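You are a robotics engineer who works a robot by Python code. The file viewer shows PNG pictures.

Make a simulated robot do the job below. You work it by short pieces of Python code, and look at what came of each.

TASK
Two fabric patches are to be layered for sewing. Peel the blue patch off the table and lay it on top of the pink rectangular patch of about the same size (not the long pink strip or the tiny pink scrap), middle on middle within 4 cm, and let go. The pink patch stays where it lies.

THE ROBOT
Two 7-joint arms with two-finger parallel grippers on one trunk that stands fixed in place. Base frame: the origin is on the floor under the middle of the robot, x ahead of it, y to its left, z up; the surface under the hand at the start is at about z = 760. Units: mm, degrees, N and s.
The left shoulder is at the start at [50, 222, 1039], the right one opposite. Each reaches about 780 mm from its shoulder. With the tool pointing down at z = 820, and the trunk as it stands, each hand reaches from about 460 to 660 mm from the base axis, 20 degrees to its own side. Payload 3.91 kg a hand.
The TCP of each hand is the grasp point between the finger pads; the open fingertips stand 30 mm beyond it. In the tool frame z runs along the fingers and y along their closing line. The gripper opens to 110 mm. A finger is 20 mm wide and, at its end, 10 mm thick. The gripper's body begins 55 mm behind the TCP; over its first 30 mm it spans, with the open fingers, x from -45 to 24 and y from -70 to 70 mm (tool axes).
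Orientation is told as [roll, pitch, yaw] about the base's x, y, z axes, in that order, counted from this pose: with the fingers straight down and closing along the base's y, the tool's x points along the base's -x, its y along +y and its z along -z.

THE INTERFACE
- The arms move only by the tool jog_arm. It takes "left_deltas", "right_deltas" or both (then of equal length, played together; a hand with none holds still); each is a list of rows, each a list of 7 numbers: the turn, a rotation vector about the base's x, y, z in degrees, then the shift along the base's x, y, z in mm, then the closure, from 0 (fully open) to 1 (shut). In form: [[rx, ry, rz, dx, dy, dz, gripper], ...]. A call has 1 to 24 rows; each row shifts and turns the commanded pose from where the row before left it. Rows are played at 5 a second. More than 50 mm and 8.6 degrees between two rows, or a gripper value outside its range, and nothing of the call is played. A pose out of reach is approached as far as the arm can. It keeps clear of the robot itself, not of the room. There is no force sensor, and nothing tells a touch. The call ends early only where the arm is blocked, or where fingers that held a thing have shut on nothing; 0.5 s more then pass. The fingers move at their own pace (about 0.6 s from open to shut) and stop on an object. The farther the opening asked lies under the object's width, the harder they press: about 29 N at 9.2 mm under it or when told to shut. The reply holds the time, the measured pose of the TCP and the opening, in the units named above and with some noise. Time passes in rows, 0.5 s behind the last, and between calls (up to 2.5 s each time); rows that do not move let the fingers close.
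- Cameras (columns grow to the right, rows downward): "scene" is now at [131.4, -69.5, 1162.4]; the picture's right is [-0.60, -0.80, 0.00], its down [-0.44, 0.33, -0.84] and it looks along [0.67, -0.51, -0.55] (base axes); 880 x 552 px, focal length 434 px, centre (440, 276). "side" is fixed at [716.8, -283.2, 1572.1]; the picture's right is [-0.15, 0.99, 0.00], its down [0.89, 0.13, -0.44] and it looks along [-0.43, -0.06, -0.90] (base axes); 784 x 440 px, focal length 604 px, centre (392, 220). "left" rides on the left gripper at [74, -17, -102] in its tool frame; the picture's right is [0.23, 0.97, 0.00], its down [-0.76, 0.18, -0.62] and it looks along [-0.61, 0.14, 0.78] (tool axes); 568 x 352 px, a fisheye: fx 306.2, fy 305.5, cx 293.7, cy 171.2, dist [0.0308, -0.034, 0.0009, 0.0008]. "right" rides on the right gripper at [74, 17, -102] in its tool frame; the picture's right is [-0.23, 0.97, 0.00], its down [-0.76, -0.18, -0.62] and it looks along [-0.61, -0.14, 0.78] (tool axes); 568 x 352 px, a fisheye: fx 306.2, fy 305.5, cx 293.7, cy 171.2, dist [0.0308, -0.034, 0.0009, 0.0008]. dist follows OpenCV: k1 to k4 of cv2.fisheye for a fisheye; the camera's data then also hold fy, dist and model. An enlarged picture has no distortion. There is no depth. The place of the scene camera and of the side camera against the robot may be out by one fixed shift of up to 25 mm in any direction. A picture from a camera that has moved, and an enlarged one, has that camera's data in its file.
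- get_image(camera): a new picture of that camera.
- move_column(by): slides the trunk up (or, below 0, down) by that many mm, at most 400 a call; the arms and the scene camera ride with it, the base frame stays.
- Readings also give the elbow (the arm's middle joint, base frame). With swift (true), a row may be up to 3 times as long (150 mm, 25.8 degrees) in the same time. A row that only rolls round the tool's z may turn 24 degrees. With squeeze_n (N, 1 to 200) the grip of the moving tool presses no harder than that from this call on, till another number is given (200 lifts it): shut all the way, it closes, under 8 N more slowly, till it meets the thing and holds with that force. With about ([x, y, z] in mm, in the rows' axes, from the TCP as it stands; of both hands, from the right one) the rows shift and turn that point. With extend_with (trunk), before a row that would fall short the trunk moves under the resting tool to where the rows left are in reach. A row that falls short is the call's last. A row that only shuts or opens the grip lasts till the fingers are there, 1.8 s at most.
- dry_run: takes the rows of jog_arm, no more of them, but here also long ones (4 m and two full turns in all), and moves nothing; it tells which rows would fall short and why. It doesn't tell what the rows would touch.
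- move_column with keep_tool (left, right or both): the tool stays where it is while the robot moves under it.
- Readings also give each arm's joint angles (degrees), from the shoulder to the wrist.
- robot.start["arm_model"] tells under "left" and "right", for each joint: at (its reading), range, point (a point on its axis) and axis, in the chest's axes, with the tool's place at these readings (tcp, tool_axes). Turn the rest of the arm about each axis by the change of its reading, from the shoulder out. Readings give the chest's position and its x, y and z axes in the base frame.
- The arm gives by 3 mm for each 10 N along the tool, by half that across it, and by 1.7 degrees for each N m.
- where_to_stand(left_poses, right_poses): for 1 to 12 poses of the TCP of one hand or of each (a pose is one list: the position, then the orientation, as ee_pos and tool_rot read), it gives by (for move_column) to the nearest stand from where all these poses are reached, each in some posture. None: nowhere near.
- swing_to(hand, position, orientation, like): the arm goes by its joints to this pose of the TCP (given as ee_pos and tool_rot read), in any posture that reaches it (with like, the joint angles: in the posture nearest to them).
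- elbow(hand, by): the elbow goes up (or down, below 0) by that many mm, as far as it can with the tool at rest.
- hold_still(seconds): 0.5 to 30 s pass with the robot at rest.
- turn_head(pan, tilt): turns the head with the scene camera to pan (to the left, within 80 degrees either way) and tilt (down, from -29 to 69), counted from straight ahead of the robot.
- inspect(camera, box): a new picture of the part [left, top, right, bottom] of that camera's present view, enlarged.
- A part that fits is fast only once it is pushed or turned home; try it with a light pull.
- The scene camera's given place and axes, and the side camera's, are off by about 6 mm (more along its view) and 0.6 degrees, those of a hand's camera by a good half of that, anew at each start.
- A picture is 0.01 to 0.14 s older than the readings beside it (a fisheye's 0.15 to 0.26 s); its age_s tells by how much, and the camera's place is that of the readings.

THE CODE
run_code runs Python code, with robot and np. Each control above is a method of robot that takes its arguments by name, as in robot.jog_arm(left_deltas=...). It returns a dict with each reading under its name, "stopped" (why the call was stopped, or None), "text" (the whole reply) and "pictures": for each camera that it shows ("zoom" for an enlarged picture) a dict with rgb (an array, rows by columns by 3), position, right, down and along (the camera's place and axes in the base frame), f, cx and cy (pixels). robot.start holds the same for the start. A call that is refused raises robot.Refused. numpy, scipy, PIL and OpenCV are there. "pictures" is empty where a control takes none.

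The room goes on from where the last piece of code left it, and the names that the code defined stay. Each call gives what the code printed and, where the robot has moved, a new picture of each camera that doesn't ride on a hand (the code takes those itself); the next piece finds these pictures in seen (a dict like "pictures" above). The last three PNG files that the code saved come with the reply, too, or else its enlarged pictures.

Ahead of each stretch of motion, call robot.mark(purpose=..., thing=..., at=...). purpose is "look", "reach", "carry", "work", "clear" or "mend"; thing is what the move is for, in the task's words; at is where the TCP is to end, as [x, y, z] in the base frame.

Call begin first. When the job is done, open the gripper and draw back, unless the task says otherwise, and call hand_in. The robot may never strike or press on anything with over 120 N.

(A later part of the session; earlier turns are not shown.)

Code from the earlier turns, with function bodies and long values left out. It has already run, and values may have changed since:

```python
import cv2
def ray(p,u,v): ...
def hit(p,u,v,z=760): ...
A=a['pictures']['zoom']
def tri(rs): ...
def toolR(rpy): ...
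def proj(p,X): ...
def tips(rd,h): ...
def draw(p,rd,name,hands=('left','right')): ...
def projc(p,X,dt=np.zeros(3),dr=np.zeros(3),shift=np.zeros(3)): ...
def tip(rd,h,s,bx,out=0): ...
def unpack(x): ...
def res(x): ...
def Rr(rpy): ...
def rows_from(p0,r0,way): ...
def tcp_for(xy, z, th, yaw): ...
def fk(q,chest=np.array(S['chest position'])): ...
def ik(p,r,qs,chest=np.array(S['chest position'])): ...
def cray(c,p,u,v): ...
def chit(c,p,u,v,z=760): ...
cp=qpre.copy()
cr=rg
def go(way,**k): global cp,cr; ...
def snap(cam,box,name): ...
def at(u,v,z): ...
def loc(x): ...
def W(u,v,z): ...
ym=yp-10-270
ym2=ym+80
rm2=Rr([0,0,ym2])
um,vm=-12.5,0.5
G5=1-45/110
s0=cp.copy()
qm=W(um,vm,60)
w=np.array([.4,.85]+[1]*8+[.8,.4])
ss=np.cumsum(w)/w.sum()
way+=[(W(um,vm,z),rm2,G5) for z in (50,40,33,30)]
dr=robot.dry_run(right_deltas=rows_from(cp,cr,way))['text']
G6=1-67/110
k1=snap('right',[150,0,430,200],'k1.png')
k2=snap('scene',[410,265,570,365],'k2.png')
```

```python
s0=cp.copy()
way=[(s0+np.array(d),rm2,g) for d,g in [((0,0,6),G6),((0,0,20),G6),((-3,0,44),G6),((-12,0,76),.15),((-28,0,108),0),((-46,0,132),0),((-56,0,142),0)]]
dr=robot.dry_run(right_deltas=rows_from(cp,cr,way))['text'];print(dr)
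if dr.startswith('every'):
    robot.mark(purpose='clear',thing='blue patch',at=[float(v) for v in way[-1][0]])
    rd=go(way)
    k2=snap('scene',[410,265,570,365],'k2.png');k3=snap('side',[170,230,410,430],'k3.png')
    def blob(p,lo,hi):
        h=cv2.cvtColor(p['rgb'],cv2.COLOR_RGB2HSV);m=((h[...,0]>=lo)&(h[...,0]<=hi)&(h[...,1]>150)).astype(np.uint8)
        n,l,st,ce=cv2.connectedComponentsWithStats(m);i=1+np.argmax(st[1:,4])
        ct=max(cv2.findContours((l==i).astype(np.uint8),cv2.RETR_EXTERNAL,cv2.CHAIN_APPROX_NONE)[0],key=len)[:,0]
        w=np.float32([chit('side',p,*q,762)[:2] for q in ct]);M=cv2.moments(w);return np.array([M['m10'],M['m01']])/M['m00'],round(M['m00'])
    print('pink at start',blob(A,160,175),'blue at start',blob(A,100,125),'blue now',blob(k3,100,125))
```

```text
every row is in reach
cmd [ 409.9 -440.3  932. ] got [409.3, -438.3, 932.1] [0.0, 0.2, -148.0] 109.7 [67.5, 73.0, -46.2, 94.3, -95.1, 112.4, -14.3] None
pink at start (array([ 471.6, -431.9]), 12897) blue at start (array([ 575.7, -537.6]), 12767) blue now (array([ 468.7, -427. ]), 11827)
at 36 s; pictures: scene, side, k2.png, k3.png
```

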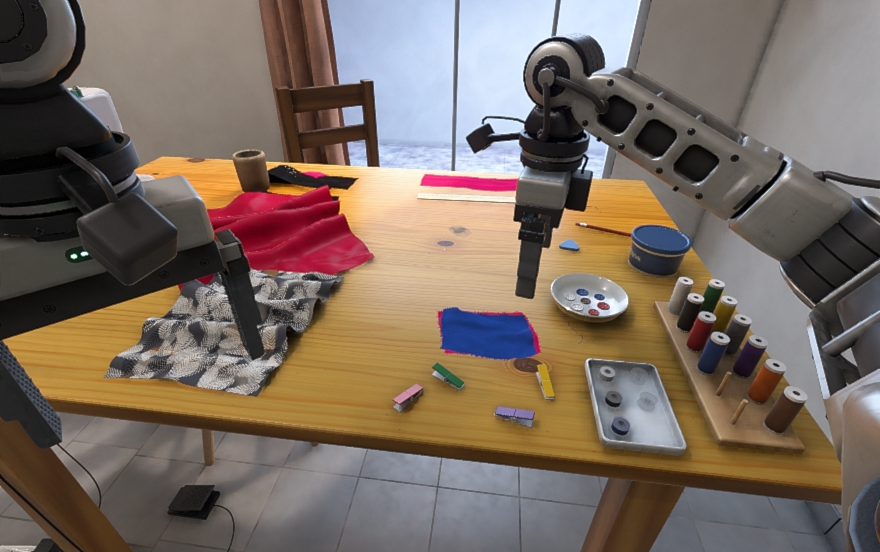

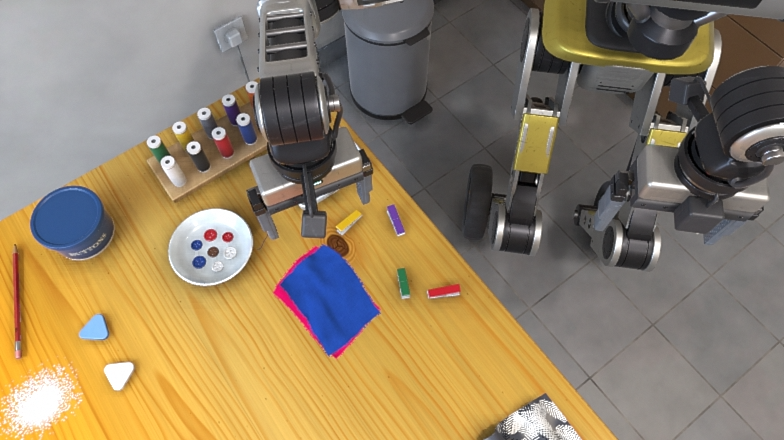

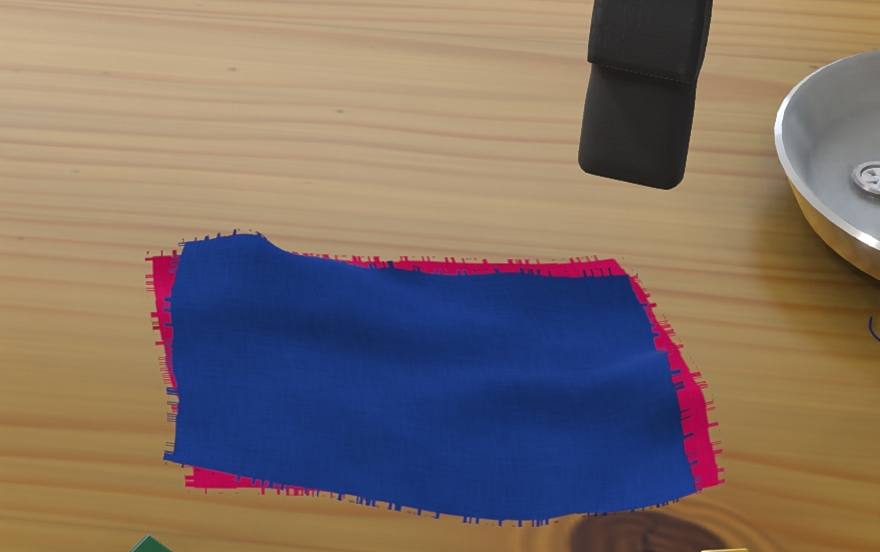

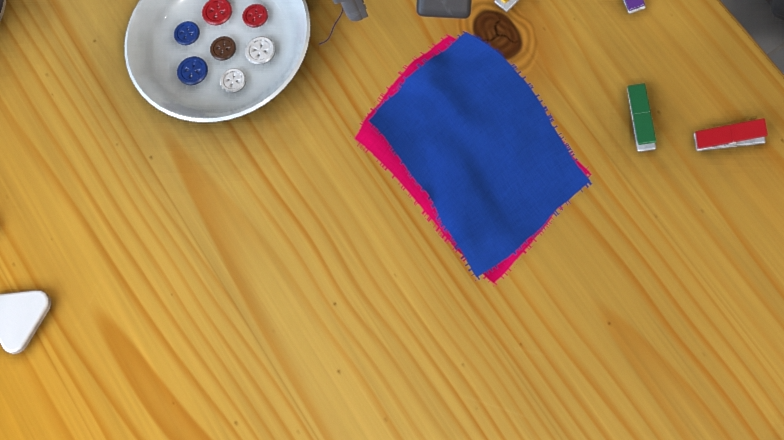

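Request:
hand_in()

```text
Handed in.
```

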